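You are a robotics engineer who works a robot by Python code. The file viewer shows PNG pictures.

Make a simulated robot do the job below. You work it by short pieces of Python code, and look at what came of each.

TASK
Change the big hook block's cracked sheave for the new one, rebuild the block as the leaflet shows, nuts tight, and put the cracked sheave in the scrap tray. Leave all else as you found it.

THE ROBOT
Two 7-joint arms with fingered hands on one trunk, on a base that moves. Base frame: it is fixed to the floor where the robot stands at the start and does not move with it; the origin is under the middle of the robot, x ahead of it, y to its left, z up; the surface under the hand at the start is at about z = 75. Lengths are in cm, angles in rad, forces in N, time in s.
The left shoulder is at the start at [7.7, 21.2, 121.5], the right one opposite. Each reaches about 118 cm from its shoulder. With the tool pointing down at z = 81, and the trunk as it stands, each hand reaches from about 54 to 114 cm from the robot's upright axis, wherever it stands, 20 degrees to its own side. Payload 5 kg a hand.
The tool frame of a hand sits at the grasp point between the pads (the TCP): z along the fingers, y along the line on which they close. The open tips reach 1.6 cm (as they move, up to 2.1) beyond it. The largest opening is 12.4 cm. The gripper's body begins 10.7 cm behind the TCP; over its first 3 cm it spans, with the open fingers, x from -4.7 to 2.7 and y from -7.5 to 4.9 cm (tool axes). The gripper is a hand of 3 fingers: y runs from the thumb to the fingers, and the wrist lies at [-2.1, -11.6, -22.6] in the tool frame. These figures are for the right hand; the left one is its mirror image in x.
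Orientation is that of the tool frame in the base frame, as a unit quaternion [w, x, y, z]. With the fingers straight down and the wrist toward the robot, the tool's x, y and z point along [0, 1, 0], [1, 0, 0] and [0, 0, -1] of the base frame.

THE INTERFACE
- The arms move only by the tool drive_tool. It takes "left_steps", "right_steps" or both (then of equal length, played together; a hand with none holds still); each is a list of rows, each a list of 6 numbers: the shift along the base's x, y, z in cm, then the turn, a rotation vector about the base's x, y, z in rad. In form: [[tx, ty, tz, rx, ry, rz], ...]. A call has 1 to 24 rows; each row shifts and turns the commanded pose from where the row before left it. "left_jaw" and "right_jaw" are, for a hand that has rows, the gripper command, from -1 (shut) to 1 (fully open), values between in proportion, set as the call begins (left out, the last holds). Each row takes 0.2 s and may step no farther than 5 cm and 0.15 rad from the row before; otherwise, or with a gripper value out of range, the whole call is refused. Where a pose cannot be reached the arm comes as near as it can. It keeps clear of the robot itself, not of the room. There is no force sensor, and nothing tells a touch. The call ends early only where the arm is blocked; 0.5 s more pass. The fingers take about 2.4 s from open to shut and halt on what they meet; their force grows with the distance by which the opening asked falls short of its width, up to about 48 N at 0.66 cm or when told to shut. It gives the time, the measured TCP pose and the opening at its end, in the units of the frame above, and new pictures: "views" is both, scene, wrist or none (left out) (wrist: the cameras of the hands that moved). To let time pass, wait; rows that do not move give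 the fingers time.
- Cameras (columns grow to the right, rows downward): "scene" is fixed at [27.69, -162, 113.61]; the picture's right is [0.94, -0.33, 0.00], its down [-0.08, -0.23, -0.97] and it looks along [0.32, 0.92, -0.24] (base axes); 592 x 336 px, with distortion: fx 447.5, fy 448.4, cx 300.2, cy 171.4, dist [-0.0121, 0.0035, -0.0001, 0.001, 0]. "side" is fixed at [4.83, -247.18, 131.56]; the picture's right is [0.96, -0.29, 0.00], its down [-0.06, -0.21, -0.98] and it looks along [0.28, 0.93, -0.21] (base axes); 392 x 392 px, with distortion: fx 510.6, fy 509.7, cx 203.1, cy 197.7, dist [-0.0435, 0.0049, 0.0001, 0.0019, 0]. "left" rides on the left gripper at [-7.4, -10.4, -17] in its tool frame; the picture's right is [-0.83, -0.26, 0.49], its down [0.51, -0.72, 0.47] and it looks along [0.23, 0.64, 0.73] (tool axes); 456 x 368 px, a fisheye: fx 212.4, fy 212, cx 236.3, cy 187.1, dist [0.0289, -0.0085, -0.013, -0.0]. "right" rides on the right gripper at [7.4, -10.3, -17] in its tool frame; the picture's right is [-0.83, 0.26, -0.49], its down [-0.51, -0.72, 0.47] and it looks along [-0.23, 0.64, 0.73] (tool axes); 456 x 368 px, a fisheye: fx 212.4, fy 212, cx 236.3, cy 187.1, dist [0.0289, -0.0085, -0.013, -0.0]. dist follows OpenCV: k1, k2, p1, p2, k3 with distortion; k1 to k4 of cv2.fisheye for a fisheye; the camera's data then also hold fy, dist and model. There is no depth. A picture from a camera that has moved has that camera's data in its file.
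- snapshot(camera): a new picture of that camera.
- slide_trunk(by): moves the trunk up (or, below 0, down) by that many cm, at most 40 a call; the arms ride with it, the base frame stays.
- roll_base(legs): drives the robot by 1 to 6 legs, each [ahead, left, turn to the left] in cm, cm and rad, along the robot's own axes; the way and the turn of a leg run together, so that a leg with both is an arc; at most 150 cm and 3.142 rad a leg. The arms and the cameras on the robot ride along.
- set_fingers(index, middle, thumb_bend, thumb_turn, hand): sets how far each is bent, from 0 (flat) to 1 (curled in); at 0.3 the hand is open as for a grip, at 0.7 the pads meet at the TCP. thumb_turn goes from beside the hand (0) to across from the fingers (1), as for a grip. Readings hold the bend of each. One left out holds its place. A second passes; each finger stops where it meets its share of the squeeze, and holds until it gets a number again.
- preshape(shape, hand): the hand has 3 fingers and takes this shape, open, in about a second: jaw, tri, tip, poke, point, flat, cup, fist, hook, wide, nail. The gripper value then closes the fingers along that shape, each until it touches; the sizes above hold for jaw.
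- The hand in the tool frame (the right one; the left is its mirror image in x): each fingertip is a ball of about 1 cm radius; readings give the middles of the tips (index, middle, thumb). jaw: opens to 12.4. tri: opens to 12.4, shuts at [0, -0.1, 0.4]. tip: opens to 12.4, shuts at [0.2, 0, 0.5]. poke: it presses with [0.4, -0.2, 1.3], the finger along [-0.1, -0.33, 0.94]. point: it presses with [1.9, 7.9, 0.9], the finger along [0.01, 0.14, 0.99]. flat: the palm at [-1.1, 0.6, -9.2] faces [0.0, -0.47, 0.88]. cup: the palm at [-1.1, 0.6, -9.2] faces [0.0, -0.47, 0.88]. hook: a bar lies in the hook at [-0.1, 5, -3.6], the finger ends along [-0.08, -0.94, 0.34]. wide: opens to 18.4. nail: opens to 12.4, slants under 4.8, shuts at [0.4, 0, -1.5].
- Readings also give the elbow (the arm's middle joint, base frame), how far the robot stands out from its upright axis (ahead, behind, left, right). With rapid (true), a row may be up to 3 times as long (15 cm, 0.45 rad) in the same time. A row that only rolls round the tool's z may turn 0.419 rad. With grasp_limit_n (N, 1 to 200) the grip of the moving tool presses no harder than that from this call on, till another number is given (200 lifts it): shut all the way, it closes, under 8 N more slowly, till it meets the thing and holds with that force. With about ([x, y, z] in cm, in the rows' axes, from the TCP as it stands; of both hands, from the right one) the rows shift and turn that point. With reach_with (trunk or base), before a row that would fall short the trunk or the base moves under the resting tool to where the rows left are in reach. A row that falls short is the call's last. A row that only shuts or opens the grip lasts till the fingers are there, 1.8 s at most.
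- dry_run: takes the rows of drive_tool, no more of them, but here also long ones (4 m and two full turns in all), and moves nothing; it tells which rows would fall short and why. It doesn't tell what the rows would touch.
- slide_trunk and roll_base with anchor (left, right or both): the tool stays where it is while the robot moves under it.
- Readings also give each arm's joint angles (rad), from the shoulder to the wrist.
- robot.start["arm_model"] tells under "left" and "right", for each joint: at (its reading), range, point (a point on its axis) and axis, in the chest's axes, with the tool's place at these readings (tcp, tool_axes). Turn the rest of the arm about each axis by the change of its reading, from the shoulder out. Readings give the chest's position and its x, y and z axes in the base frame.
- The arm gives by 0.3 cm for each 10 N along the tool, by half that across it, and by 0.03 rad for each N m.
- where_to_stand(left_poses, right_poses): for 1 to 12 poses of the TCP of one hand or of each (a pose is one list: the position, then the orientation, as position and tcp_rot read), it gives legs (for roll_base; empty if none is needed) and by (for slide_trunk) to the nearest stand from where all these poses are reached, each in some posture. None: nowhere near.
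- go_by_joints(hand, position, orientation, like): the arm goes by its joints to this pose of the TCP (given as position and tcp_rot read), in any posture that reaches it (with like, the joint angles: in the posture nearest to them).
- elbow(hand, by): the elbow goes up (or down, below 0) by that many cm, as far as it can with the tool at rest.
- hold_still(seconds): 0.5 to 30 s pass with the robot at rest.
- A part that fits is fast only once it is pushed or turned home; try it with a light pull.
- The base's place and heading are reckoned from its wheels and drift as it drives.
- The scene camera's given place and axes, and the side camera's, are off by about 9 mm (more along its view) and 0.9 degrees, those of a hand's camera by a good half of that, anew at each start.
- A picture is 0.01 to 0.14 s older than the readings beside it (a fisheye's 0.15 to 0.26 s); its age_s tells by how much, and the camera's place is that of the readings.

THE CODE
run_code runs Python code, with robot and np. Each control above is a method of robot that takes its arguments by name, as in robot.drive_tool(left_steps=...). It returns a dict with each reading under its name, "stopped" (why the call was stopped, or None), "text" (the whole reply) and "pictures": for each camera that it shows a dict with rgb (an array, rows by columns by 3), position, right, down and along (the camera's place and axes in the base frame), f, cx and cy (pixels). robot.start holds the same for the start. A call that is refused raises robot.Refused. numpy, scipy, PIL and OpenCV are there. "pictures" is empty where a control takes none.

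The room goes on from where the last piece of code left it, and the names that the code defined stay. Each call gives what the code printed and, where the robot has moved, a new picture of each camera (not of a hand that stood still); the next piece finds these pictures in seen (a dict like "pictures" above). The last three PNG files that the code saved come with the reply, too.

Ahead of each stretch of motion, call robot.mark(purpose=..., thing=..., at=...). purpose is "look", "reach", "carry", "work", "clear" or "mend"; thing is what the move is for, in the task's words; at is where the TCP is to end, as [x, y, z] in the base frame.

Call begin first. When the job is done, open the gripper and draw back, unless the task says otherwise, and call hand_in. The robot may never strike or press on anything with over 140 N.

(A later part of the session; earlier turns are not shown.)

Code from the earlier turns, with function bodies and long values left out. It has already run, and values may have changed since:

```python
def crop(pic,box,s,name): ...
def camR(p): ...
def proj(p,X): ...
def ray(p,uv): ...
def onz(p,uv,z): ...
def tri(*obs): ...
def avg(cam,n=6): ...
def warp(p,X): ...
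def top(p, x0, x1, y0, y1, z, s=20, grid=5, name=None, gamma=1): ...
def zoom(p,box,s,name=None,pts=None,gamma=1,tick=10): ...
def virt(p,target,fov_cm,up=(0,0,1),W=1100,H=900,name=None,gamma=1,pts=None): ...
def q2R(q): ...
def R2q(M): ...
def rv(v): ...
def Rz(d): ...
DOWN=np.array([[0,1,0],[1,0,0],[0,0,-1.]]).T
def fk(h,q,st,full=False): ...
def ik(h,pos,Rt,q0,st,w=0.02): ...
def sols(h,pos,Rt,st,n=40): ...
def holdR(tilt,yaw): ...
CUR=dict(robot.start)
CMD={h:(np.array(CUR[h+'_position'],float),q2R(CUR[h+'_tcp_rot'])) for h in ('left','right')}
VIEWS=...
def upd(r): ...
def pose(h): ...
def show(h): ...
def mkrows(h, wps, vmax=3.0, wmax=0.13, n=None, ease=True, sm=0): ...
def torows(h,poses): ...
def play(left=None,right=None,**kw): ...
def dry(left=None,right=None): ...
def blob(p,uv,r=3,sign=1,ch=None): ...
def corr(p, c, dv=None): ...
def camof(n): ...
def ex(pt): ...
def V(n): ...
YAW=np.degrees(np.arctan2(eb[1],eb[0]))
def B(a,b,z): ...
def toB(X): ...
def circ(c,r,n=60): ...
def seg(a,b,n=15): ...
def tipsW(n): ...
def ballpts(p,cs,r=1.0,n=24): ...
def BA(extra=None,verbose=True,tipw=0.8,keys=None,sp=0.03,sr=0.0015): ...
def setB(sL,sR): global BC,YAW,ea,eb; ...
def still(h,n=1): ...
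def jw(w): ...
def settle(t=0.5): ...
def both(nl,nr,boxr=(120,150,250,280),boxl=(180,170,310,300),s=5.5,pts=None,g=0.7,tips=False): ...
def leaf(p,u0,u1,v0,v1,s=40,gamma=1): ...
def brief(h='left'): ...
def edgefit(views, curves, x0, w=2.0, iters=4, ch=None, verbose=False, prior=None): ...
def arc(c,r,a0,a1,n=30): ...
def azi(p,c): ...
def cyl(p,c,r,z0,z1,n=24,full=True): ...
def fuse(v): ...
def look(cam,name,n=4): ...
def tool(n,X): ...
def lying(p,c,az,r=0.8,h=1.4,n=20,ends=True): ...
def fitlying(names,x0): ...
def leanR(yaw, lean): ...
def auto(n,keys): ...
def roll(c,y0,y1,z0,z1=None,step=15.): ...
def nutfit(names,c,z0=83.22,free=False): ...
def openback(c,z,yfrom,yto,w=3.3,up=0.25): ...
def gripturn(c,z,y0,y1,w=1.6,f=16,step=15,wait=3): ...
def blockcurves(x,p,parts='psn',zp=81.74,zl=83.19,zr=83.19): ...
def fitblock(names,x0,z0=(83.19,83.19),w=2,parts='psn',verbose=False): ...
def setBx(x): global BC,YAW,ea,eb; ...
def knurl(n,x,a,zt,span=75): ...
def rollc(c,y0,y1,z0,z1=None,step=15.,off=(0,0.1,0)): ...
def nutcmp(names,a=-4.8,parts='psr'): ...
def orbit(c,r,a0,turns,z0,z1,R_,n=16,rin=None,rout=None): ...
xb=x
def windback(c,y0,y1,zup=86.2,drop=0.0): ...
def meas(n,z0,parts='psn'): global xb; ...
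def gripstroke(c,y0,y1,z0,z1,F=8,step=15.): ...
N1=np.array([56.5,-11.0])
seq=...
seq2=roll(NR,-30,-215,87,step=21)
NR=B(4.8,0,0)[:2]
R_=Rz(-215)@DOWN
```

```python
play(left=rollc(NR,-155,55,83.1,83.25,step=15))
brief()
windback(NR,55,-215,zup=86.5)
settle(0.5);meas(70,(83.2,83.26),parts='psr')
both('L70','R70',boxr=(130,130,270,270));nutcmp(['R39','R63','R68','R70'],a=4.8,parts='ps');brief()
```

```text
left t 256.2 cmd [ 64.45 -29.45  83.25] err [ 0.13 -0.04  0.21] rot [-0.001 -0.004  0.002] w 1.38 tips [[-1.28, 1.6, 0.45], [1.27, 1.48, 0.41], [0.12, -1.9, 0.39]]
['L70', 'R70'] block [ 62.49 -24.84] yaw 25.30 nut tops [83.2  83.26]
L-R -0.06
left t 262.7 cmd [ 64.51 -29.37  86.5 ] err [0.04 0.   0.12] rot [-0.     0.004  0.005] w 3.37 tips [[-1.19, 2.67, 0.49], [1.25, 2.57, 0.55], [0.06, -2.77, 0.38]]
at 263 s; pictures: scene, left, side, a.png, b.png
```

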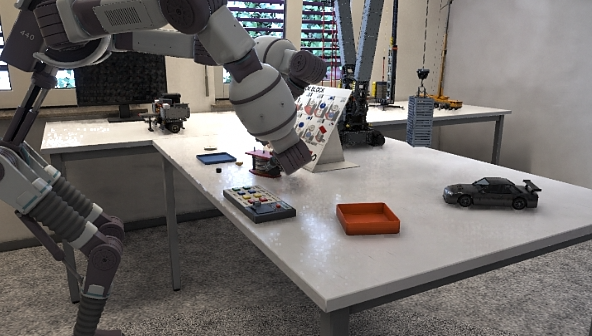

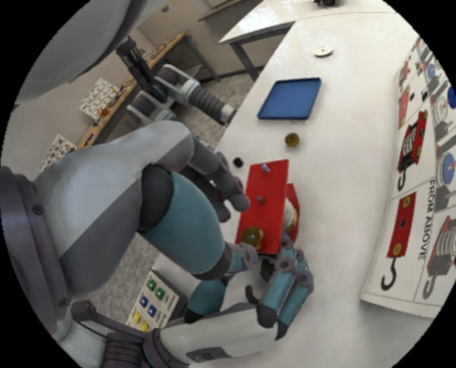

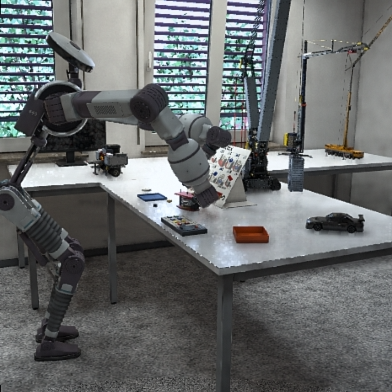

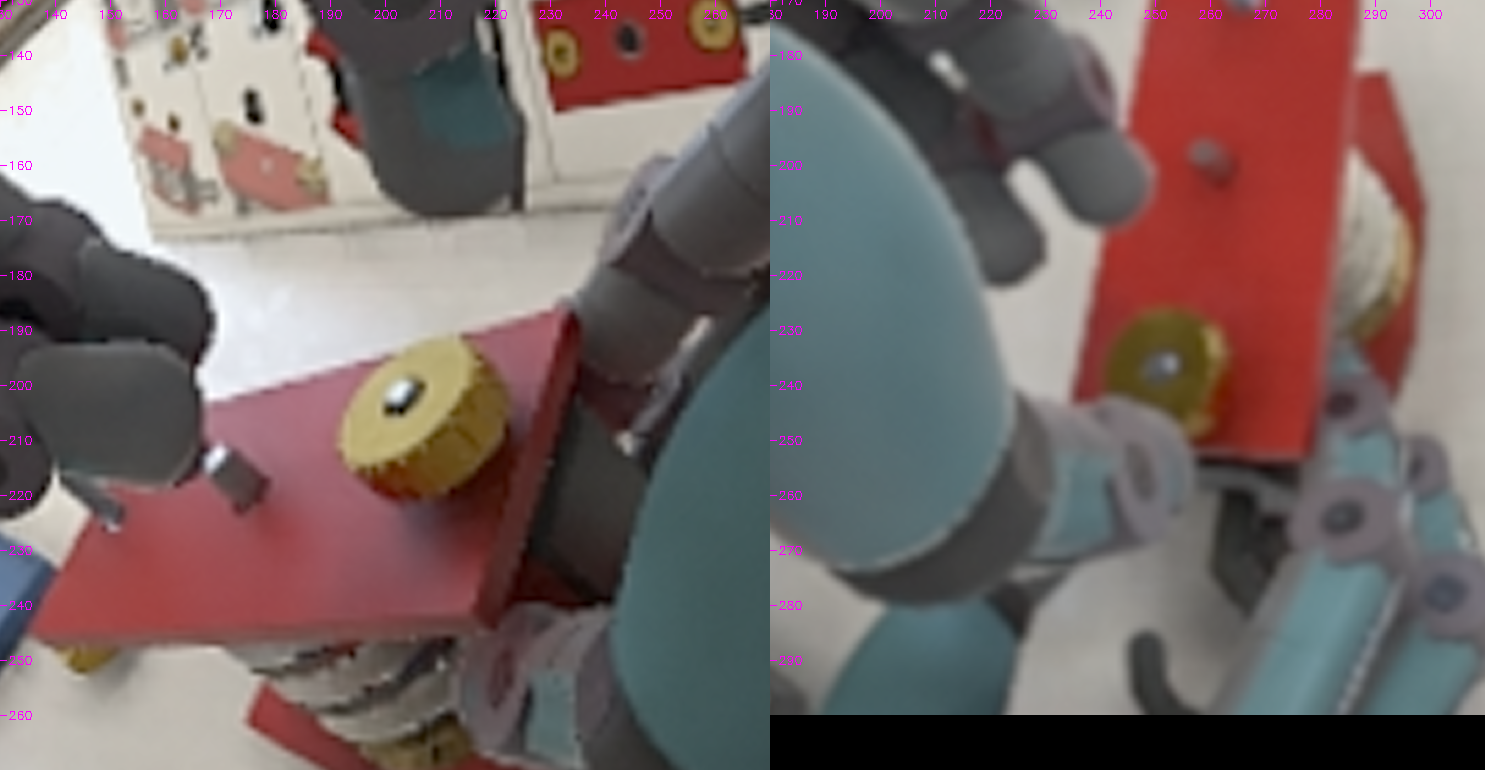

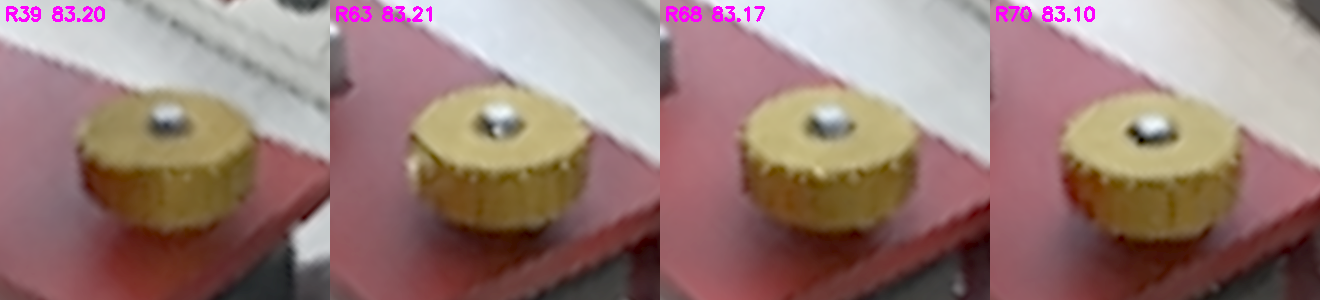

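```python
NR=B(4.8,0,0)[:2]
for k,z in enumerate((83.33,83.36,83.42)):
    gripstroke(NR,-215,55,z,z+0.12,F=9)
    windback(NR,55,-215,zup=86.3)
    look('left','L%d'%(71+k));look('right','R%d'%(71+k))
    x=fitblock(['L%d'%(71+k),'R%d'%(71+k)],xb,z0=(83.2,83.35+0.08*k),parts='psr')
    if np.linalg.norm(x[:2]-xb[:2])>0.6 or abs(x[2]-xb[2])>0.07: print('moved');break
    xb=x;setBx(xb);NR=0.5*NR+0.5*B(4.8,0,0)[:2]
both('L74','R74',boxr=(130,130,270,270));nutcmp(['R70','R71','R72','R74'],a=4.8,parts='ps');brief()
```

```text
left t 265.4 cmd [ 64.58 -29.21  83.33] err [-0.03 -0.02  0.1 ] rot [-0.     0.004  0.005] w 1.71 tips [[-1.17, 1.55, 0.51], [1.25, 1.81, 0.55], [-0.02, -2.05, 0.3]]
['L71', 'R71'] block [ 62.32 -24.79] yaw 25.57 nut tops [83.2 83.3]
left t 278.6 cmd [ 64.51 -29.18  83.36] err [0.19 0.02 0.01] rot [0.002 0.001 0.003] w 1.99 tips [[-1.16, 1.84, 0.46], [1.22, 1.91, 0.47], [0.02, -1.98, 0.22]]
['L72', 'R72'] block [ 62.25 -24.83] yaw 26.88 nut tops [83.2  83.38]
left t 291.8 cmd [ 64.49 -29.16  83.42] err [-0.07  0.04  0.05] rot [0.005 0.003 0.   ] w 1.47 tips [[-1.33, 1.39, 0.43], [1.22, 1.58, 0.52], [-0.05, -2.3, 0.41]]
['L73', 'R73'] block [ 62.36 -24.79] yaw 26.86 nut tops [83.2  83.33]
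left t 302.1 cmd [ 64.45 -29.13  86.3 ] err [0.12 0.17 0.2 ] rot [-0.005  0.004  0.003] w 3.48 tips [[-1.3, 2.72, 0.53], [1.34, 2.7, 0.52], [0.02, -2.83, 0.41]]
at 302 s; pictures: scene, side, a.png, b.png
```

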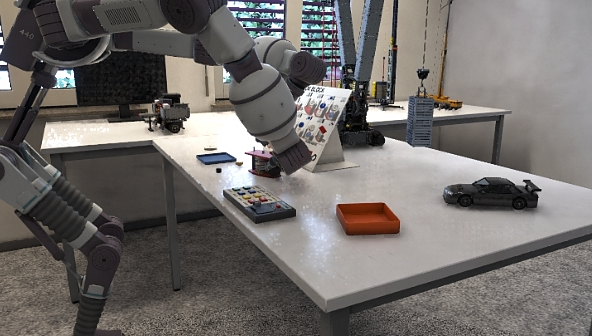

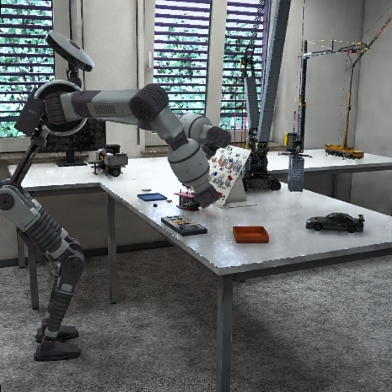

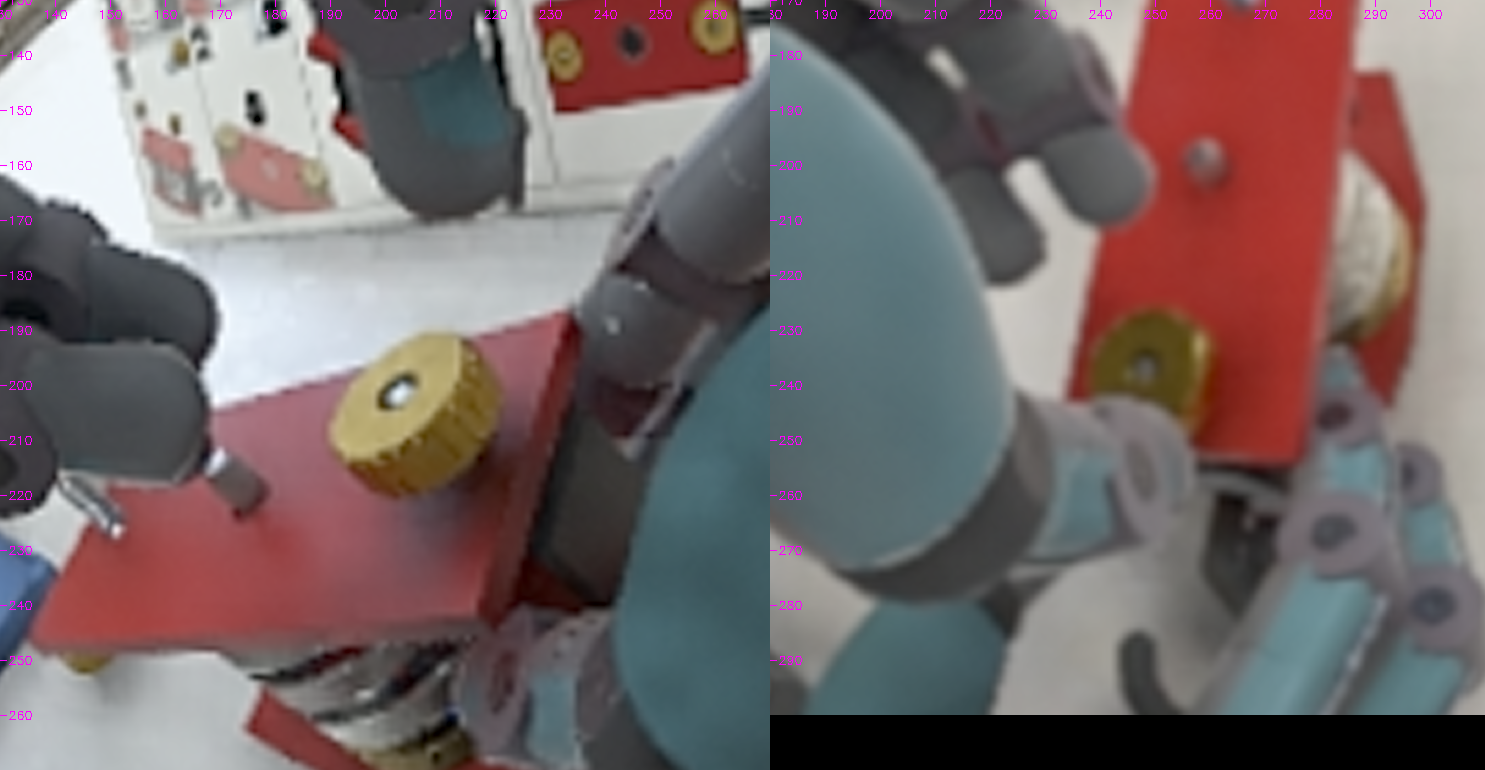

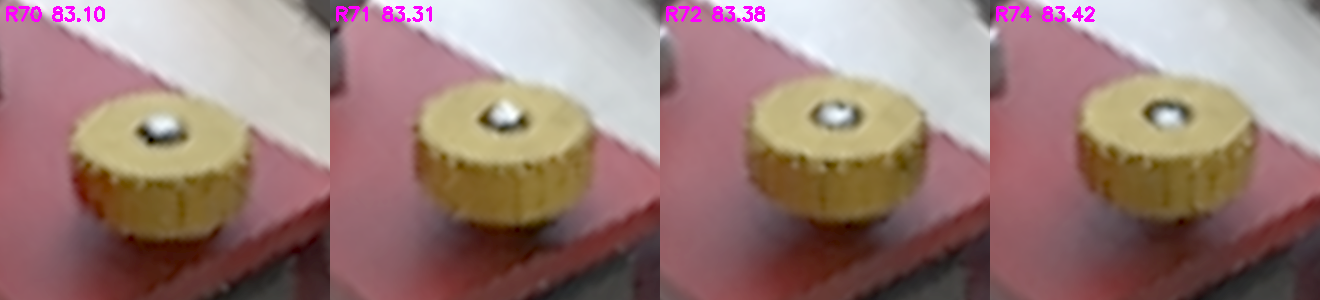

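```python
gripstroke(NR,-215,55,83.42,83.72,F=8)
settle(0.5);brief()
both('L75','R75',boxr=(130,130,270,270));nutcmp(['R70','R72','R74','R75'],a=4.8,parts='ps')
```

```text
left t 305.1 cmd [ 64.53 -29.13  83.42] err [0.   0.08 0.36] rot [0.004 0.002 0.003] w 1.86 tips [[-1.23, 1.44, 0.59], [1.13, 1.71, 0.48], [-0.02, -2.29, 0.34]]
left t 309.9 cmd [ 64.46 -29.14  83.72] err [0.15 0.18 0.36] rot [ 0.005 -0.006  0.008] w 1.71 tips [[-1.31, 1.25, 0.4], [1.22, 1.46, 0.3], [-0.1, -2.11, 0.3]]
at 310 s; pictures: scene, left, side, a.png, b.png
```

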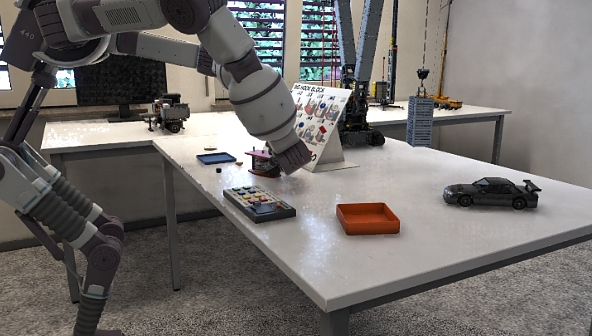

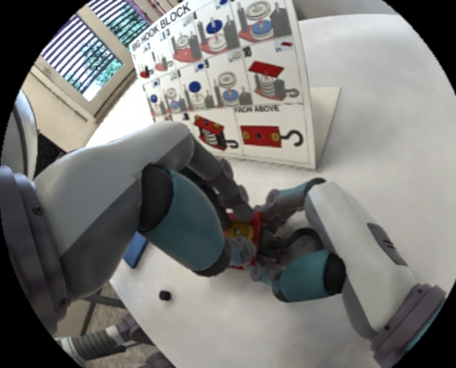

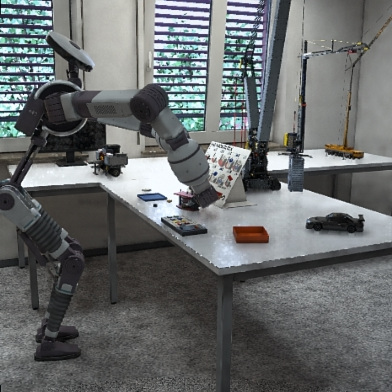

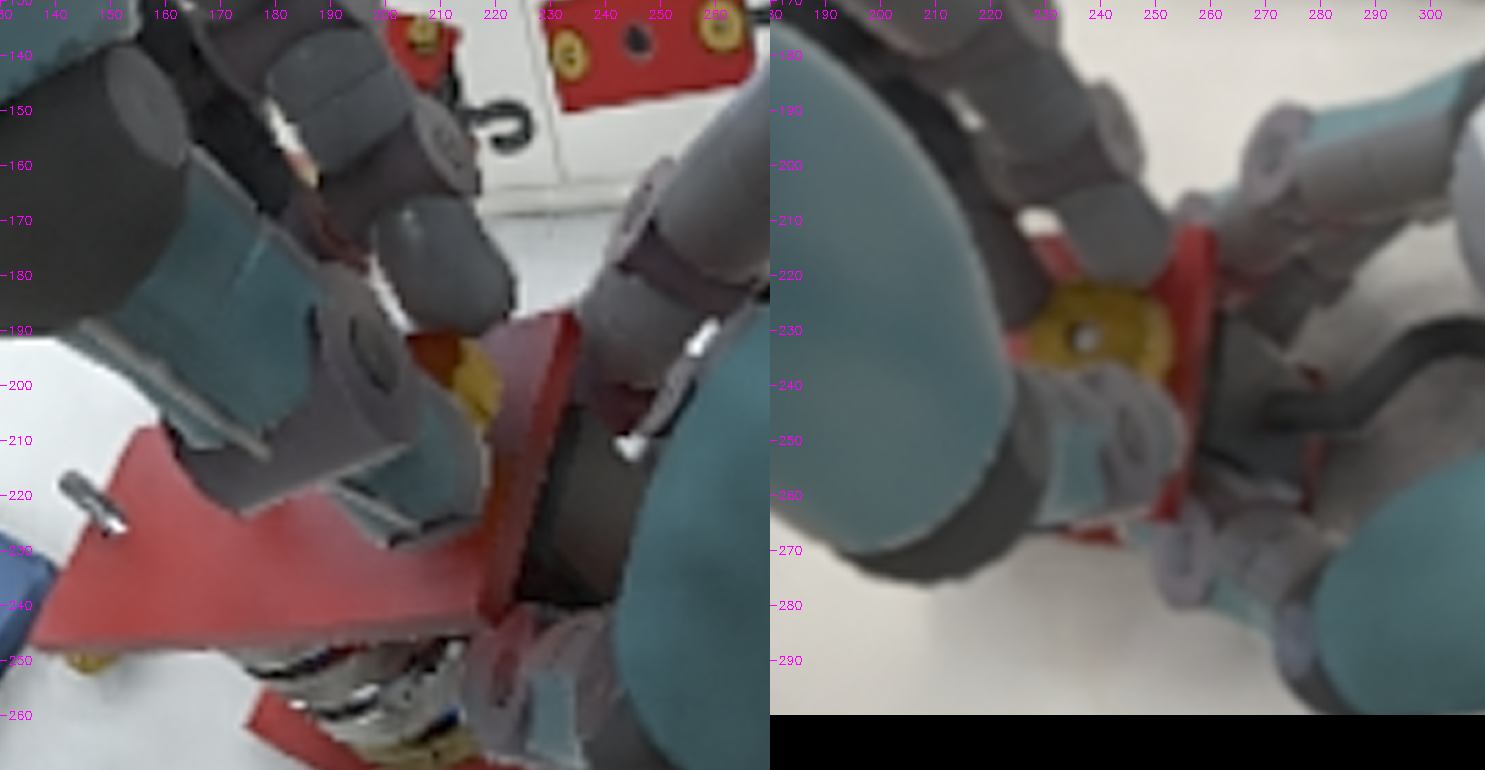

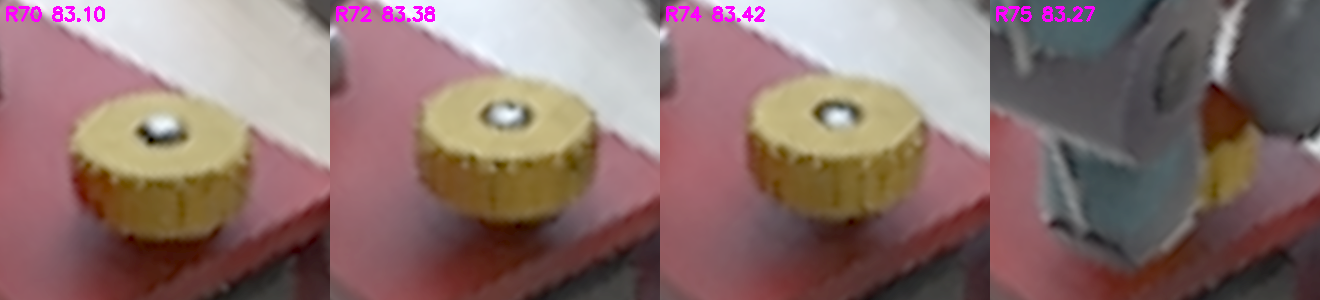

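```python
windback(NR,55,-215,zup=86.3)
settle(0.5);meas(76,(83.2,83.5),parts='psr')
both('L76','R76',boxr=(130,130,270,270));nutcmp(['R70','R72','R74','R76'],a=4.8,parts='ps');show('left');show('right')
print({k:CUR[k] for k in CUR if 'chest' in k})
```

```text
['L76', 'R76'] block [ 62.33 -24.84] yaw 27.02 nut tops [83.2  83.47]
L-R -0.27
left t 316.5 pos [ 64.58 -29.13  86.57] err [ 0.09 -0.03  0.27] rot err [-0.002 -0.001  0.003] w 3.68 tips [[-1.15, 2.69, 0.48], [1.25, 2.64, 0.42], [-0.11, -2.82, 0.31]] bend [0.59, 0.59, 0.58, 1.0] elbow [50.59, 0.17, 114.7] q [1.948, -0.375, -1.674, 0.733, 1.855, -2.0, -2.581]
right t 316.5 pos [ 64.54 -29.14  78.71] err [0.08 0.11 0.06] rot err [ 0.003 -0.003 -0.   ] w 2.06 tips [[0.79, 2.06, 0.53], [-1.57, 2.16, 0.43], [-0.14, -2.26, 0.31]] bend [0.64, 0.63, 0.61, 1.0] elbow [39.33, -57.51, 124.19] q [-0.852, 2.265, 0.337, 1.497, 0.702, 0.963, 1.822]
{'chest position': [6.23, 0.07, 122.12], 'chest axes': [[0.8719, 0.0, -0.4897], [0.0, 1.0, 0.0], [0.4897, 0.0, 0.8719]]}
at 316 s; pictures: scene, left, side, a.png, b.png
```

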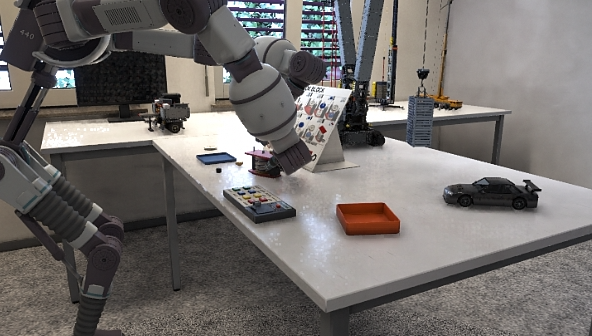

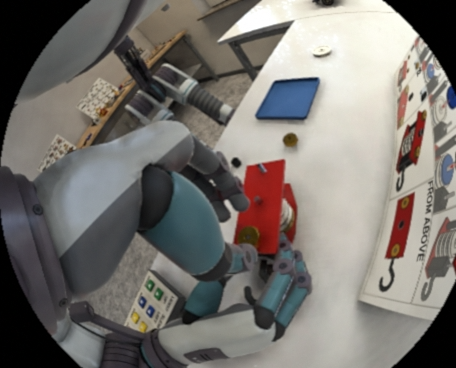

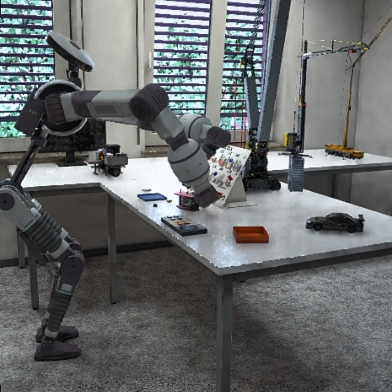

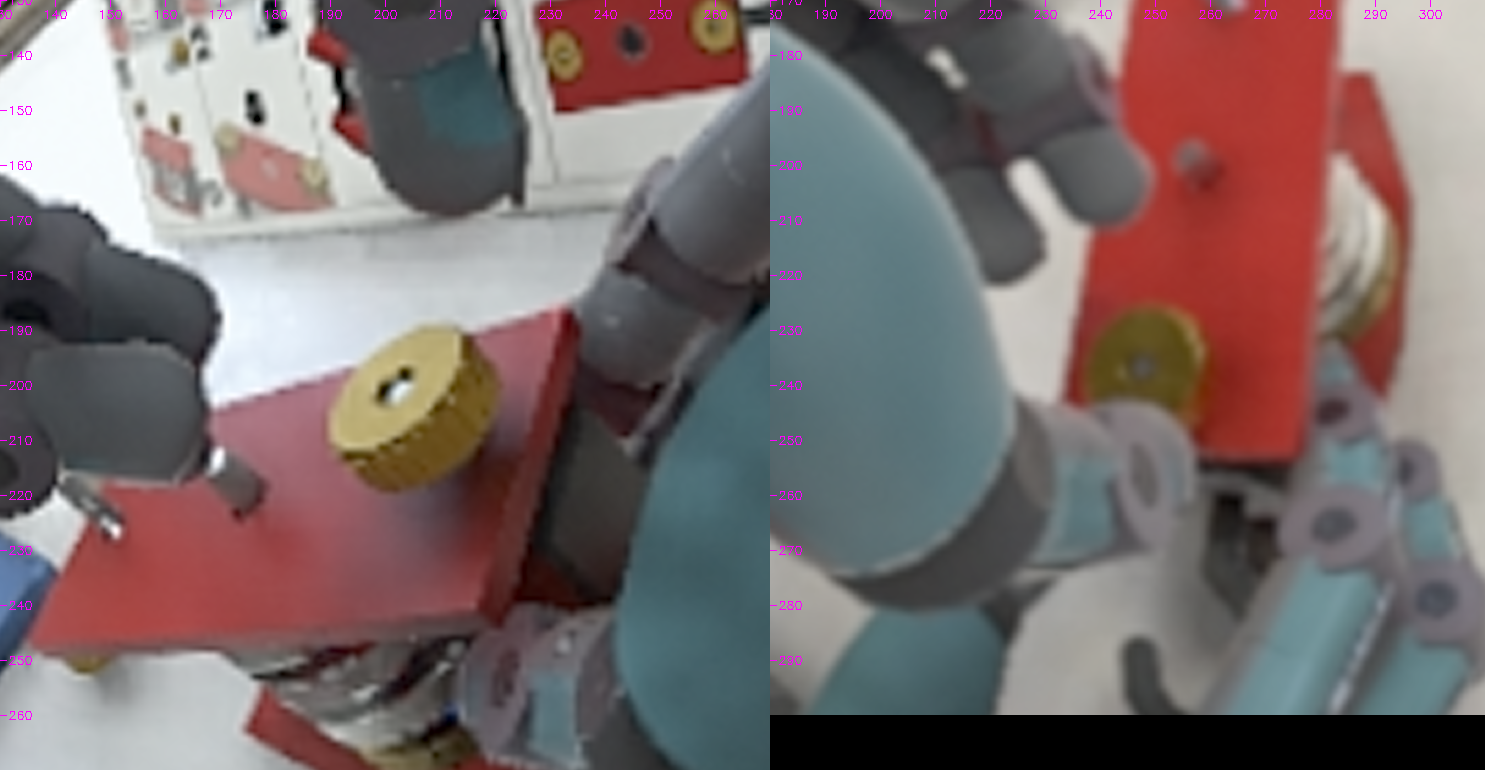

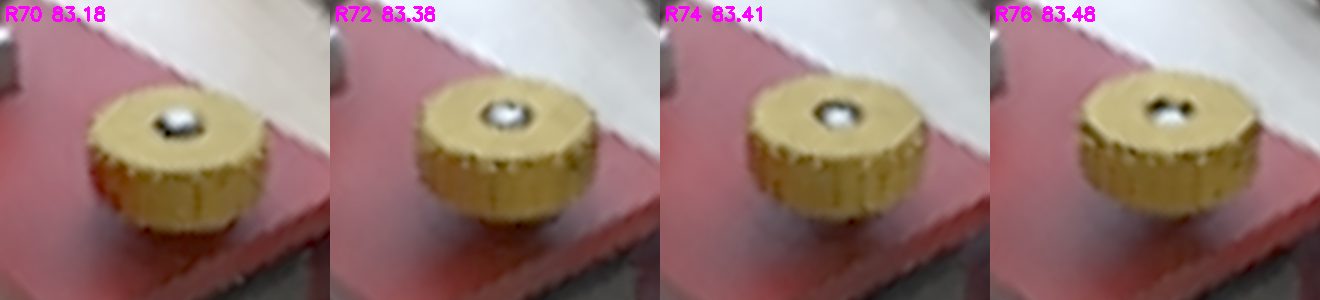

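```python
NR=B(4.8,0,0)[:2]-[0.05,0.03];print(NR)
gripstroke(NR,-215,55,83.2,83.5,F=8)
settle(0.5);brief()
both('L77','R77',boxr=(130,130,270,270));nutcmp(['R70','R74','R76','R77'],a=4.8,parts='ps')
```

```text
[ 64.4592565  -29.14503137]
left t 319.3 cmd [ 64.5  -29.17  83.2 ] err [0.23 0.19 0.3 ] rot [-0.002 -0.001  0.005] w 2.09 tips [[-1.3, 1.4, 0.52], [1.19, 1.95, 0.36], [0.0, -2.17, 0.27]]
left t 324.2 cmd [ 64.43 -29.19  83.5 ] err [ 0.15 -0.05  0.35] rot [ 0.001 -0.003  0.003] w 1.68 tips [[-1.15, 1.43, 0.48], [1.32, 1.81, 0.45], [-0.06, -2.11, 0.32]]
at 324 s; pictures: scene, left, side, a.png, b.png
```

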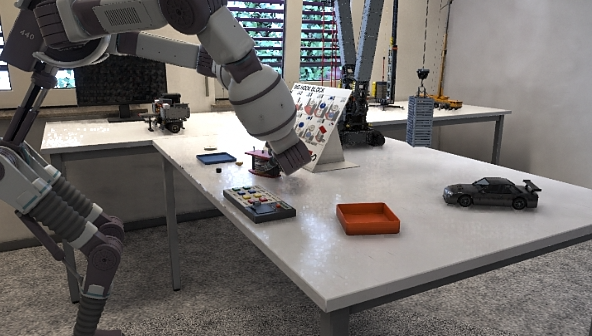

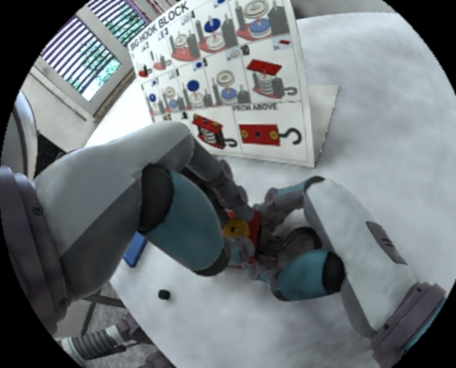

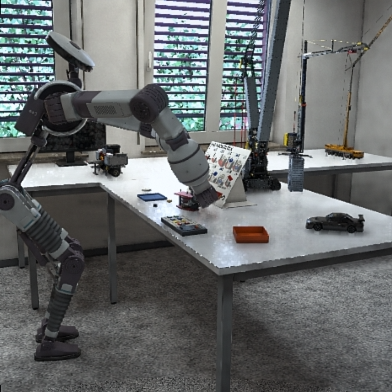

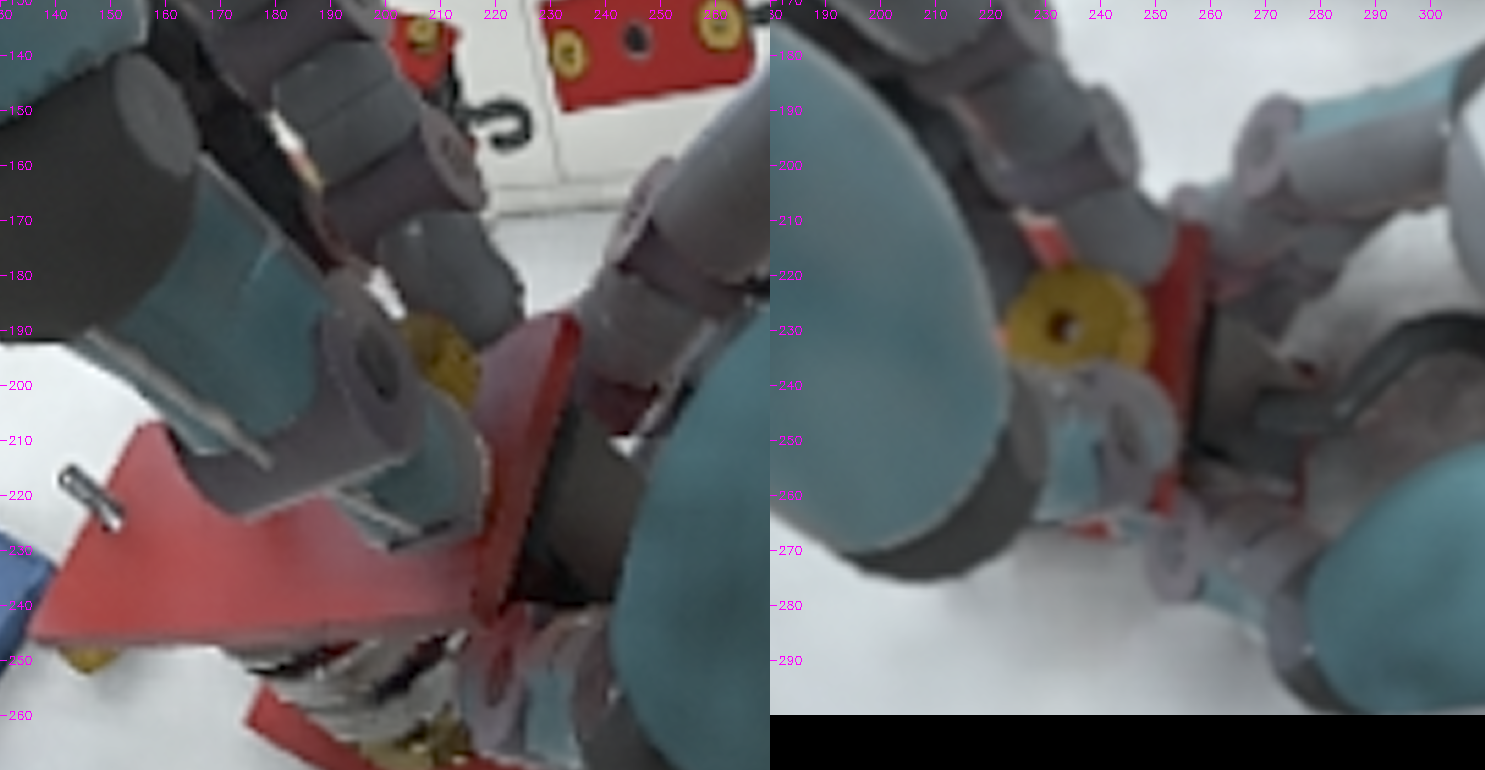

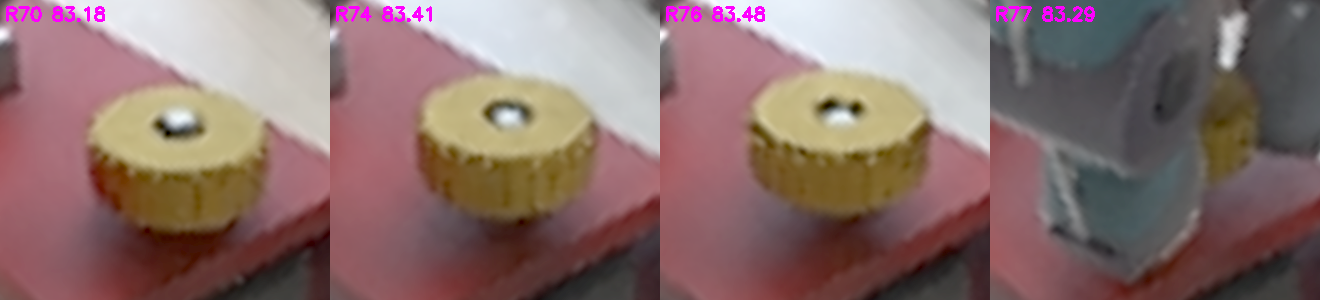

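```python
CMD['left']=(CMD['left'][0]+np.array([0.13,0.04,0.3]),CMD['left'][1])
p,R_=CMD['left']
N2=np.array([62.5,-9.5])
robot.mark(purpose='carry',thing='right nut',at=[N2[0],N2[1],76.7])
play(left=[(p+[0,0,0.3],R_),(p+[0,0,0.8],R_),(p+[0,0,1.5],R_),(p+[0,0,2.2],R_)])
brief();look('right','R78');zoom(V('R78'),(130,130,270,270),5.5,'b.png',gamma=0.7)
w=CUR['left_grip_width']
if w>1.2:
    play(left=mkrows('left',[(p+[-0.3,3,3],R_),(np.r_[N2+[0.3,-4],86],R_),(np.r_[N2,81.5],R_),(np.r_[N2,77.6],R_)],vmax=3,sm=2))
    settle(0.5);brief()
    both('L79','R79',boxr=(100,150,230,280))
    print(nutfit(['L79'],CMD['left'][0][:2],z0=77.5))
```

```text
left t 325.4 cmd [ 64.56 -29.15  86.  ] err [-0.01  0.01  0.12] rot [ 0.  0. -0.] w 1.66 tips [[-1.22, 1.32, 0.51], [1.21, 1.73, 0.54], [0.18, -2.05, 0.32]]
left t 328.3 cmd [62.5 -9.5 77.6] err [ 0.06  0.16 -0.2 ] rot [ 0.  0. -0.] w 1.7 tips [[-1.34, 1.28, 0.39], [1.22, 1.81, 0.48], [0.03, -2.16, 0.29]]
med res 0.30 n 76
[62.28475268 -8.92662978 76.78603807]
at 328 s; pictures: scene, left, side, b.png, a.png
```

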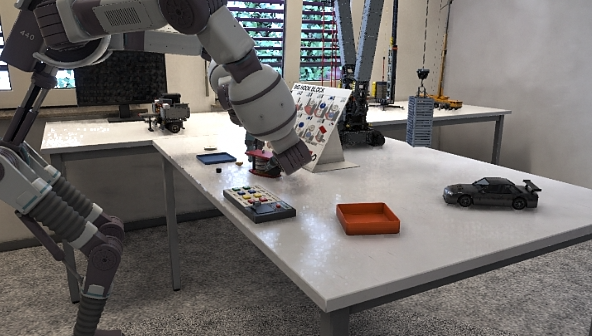

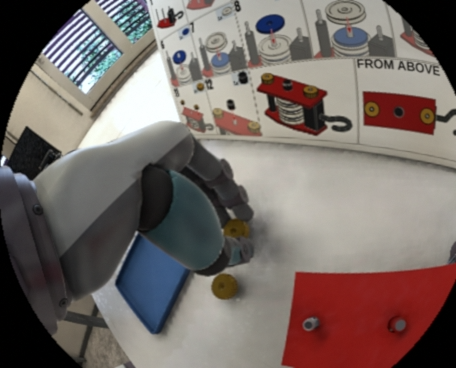

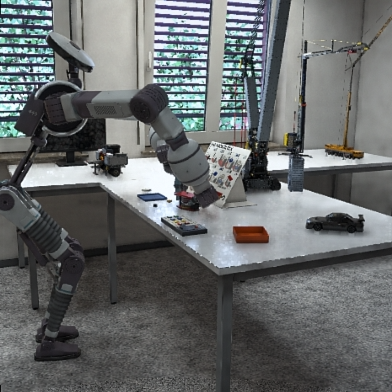

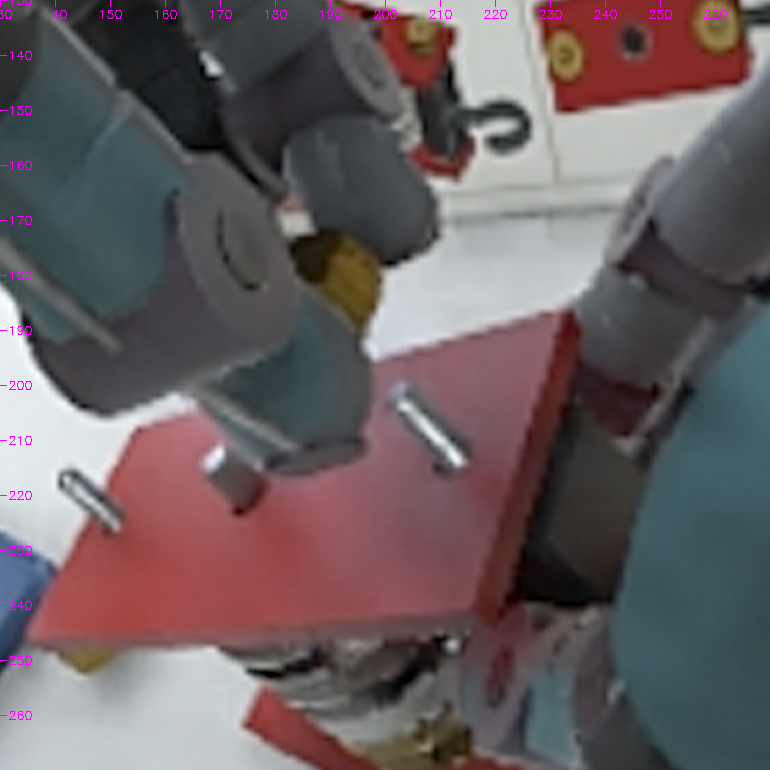

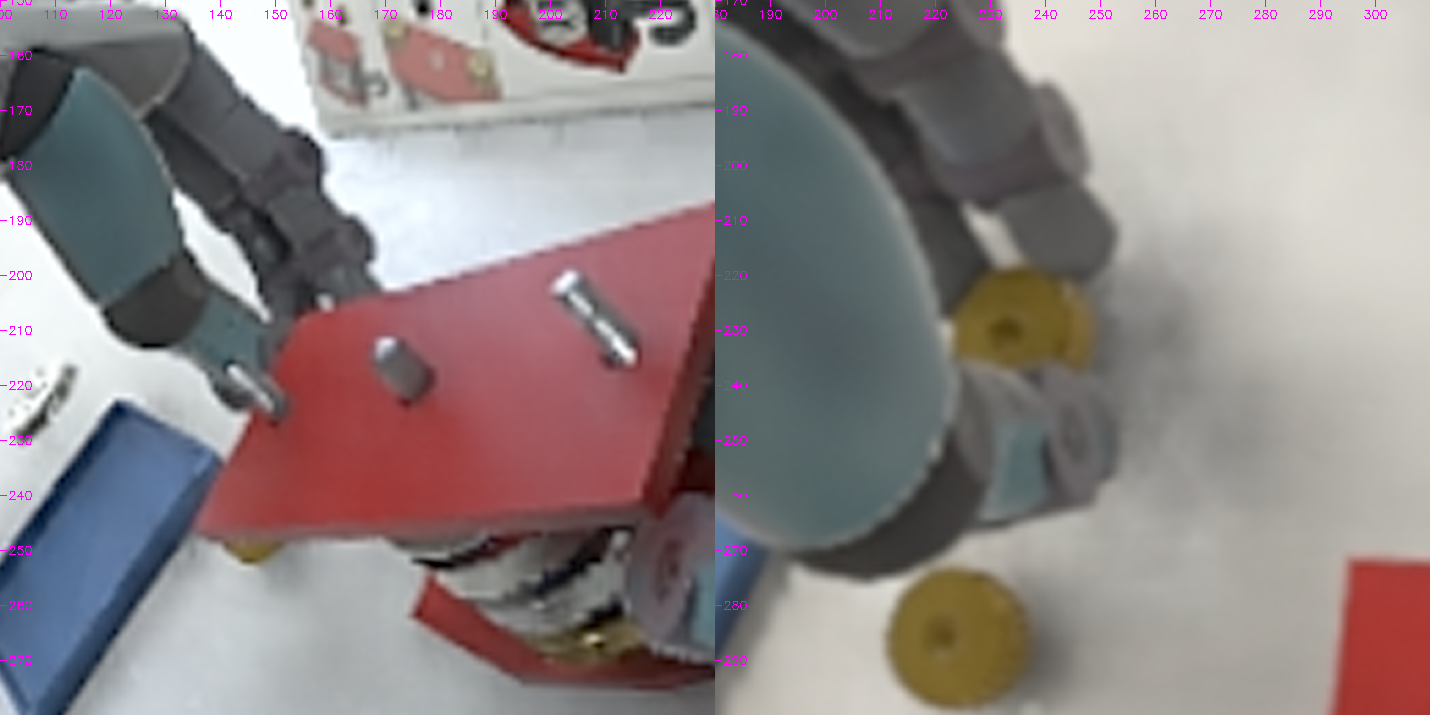

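```python
p,R_=CMD['left']
play(left=[(np.r_[N2,77.15],R_),(np.r_[N2,76.85],R_),(np.r_[N2,76.8],R_)])
brief()
robot.mark(purpose='clear',thing='right nut',at=[N2[0],N2[1],82])
play(left=still('left',3)+[(np.r_[N2,77.5],R_),(np.r_[N2,79.2],R_),(np.r_[N2,82],R_)],left_jaw=jw(3.6))
robot.mark(purpose='reach',thing='top plate',at=list(B(0,0,81.9)))
R1=Rz(YAW)@DOWN
play(left=mkrows('left',[(np.r_[N2+[0,-3],86.5],Rz(47)@DOWN),(B(0,0,86.5),R1)],vmax=3,sm=1),left_jaw=jw(7.4))
settle(0.5);brief()
both('L80','R80',boxr=(110,130,250,280),boxl=(150,150,330,300),s=4.5,tips=True)
meas(80,(83.2,83.2),parts='ps')
print(edgefit([V('L67'),V('L68'),V('L79'),V('L76')],lambda q,p:cyl(p,q,1.28,q[2]-0.92,q[2]),[56.9,-11.2,76.5],verbose=True,w=3))
```

```text
left t 329.0 cmd [62.5 -9.5 76.8] err [ 0.05 -0.08  0.04] rot [ 0.  0. -0.] w 1.7 tips [[-1.34, 1.28, 0.39], [1.22, 1.81, 0.48], [0.03, -2.16, 0.29]]
left t 334.3 cmd [ 62.33 -24.84  86.5 ] err [ 0.01 -0.33  0.16] rot [ 0.002 -0.001  0.001] w 7.02 tips [[-1.21, 4.61, 0.54], [1.16, 4.79, 0.54], [-0.03, -4.7, 0.35]]
['L80', 'R80'] block [ 62.35 -24.86] yaw 26.64 nut tops [83.2 83.2]
L-R 0.00
med res 0.25 n 286
[ 56.96515389 -11.098959    76.35160829]
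at 334 s; pictures: scene, left, side, a.png
```

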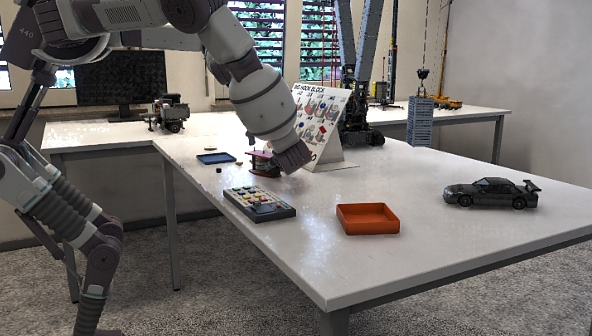

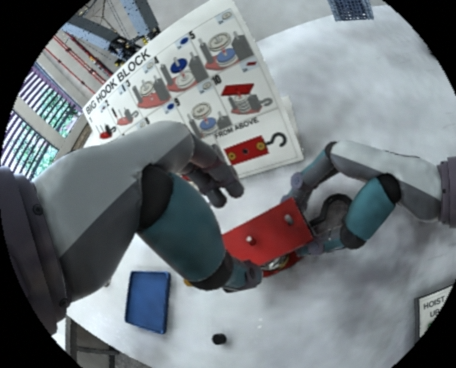

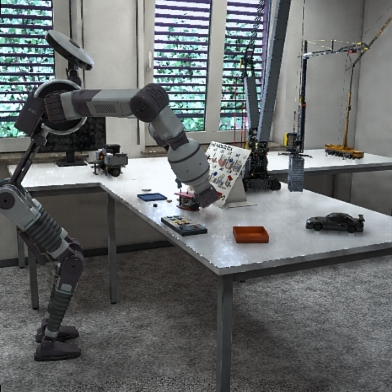

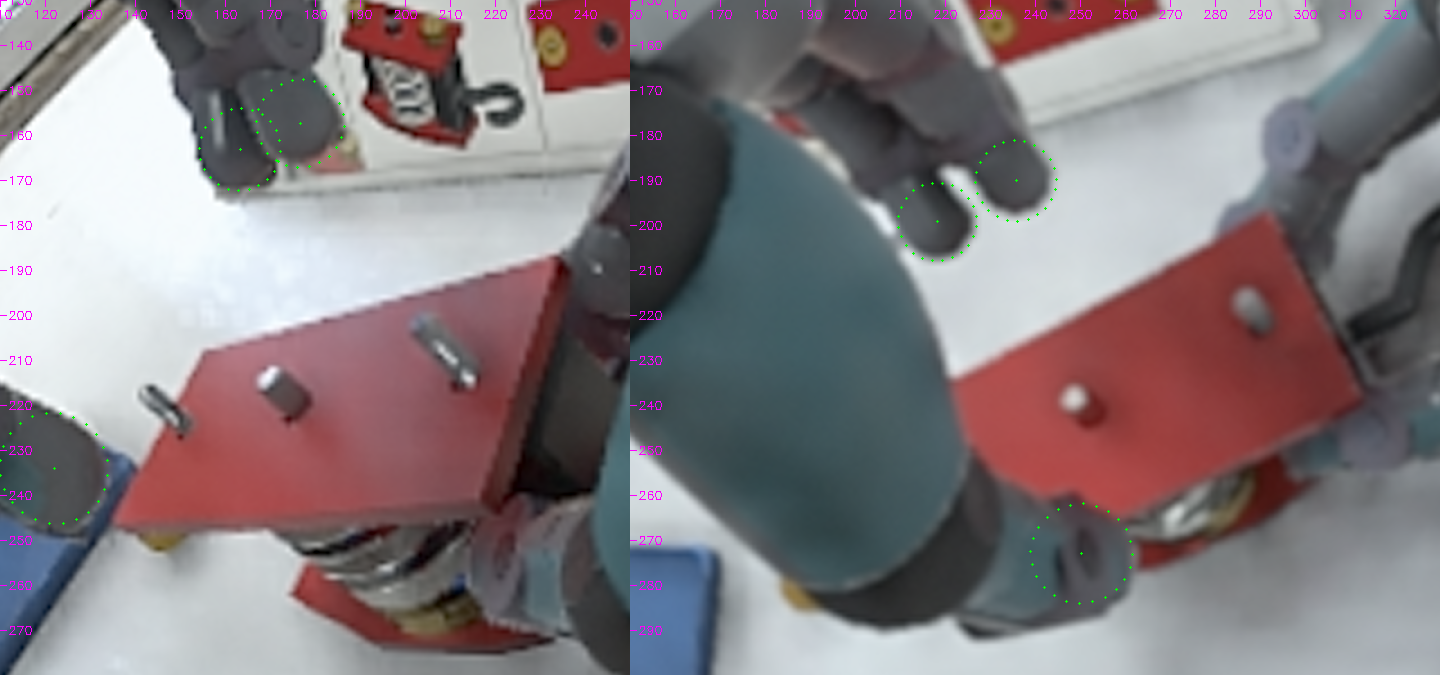

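```python
print(VIEWS['L80']['tp'],[toB(t) for t in tipsW('L80')])
R1=Rz(YAW)@DOWN
play(left=mkrows('left',[(B(0,0,81.88)+[0,0.12,0],R1)],n=5))
settle(0.5);brief()
both('L81','R81',boxr=(110,130,250,280),boxl=(150,150,330,300),s=4.5,tips=True)
print(VIEWS['L81']['tp'],[toB(t) for t in tipsW('L81')])
x=fitblock(['L81','R81'],xb,parts='ps')
```

```text
[ 62.30837899 -25.17169289  86.64822617] [array([ 1.44,  4.44, 86.11]), array([-0.93,  4.6 , 86.11]), array([ 0.33, -4.88, 86.3 ])]
left t 336.1 cmd [ 62.35 -24.74  81.88] err [-0.02  0.07  0.07] rot [0.001 0.002 0.   ] w 7.02 tips [[-1.21, 4.61, 0.54], [1.16, 4.79, 0.54], [-0.03, -4.7, 0.35]]
[ 62.28330958 -24.6954567   81.98247835] [array([ 1.04,  4.62, 81.44]), array([-1.33,  4.8 , 81.44]), array([-0.14, -4.69, 81.64])]
['L81', 'R81'] block [ 62.37 -24.86] yaw 26.81 nut tops [83.19 83.19]
at 336 s; pictures: scene, left, side, a.png
```

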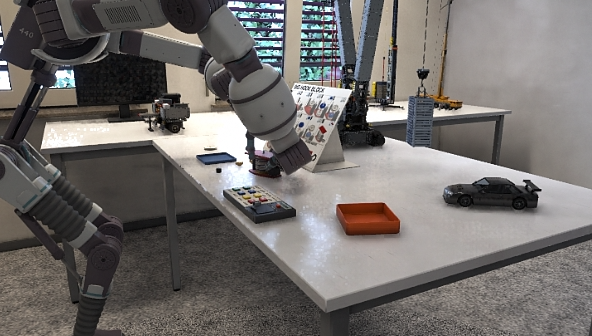

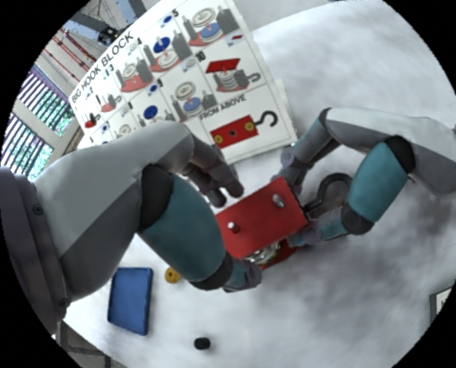

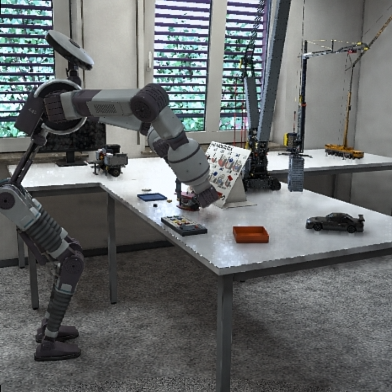

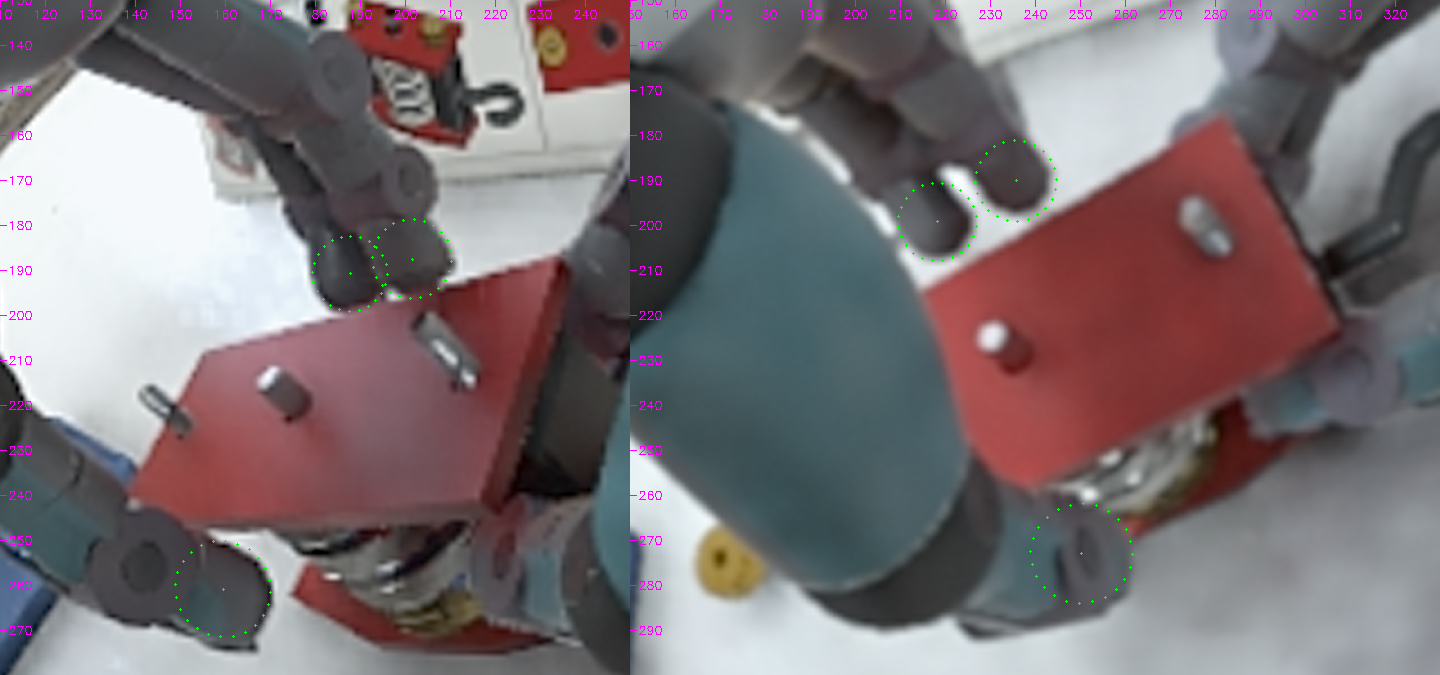

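```python
p,R1=CMD['left'];p=p+[0.04,-0.08,-0.1]
play(left=[(p,R1)])
play(left=still('left',3),left_jaw=-1,grasp_limit_n=5)
brief()
look('left','L82');look('right','R82')
robot.mark(purpose='carry',thing='top plate',at=[59.6,-10.3,77.1])
play(left=[(p+[0,0,d],R1) for d in (0.2,0.6,1.1,1.7,2.3,2.7)])
settle(0.5);brief()
both('L83','R83',boxr=(110,130,250,280),boxl=(150,150,330,300),s=4.5)
```

```text
left t 338.0 cmd [ 62.39 -24.82  81.78] err [-0.12  0.04  0.04] rot [0.001 0.002 0.   ] w 5.42 tips [[-1.3, 3.68, 0.52], [1.23, 3.71, 0.54], [0.0, -3.82, 0.33]]
left t 340.2 cmd [ 62.39 -24.82  84.48] err [0.01 0.05 0.09] rot [0.001 0.002 0.   ] w 5.37 tips [[-1.34, 3.59, 0.43], [1.23, 3.71, 0.54], [0.0, -3.82, 0.33]]
at 340 s; pictures: scene, left, side, a.png
```

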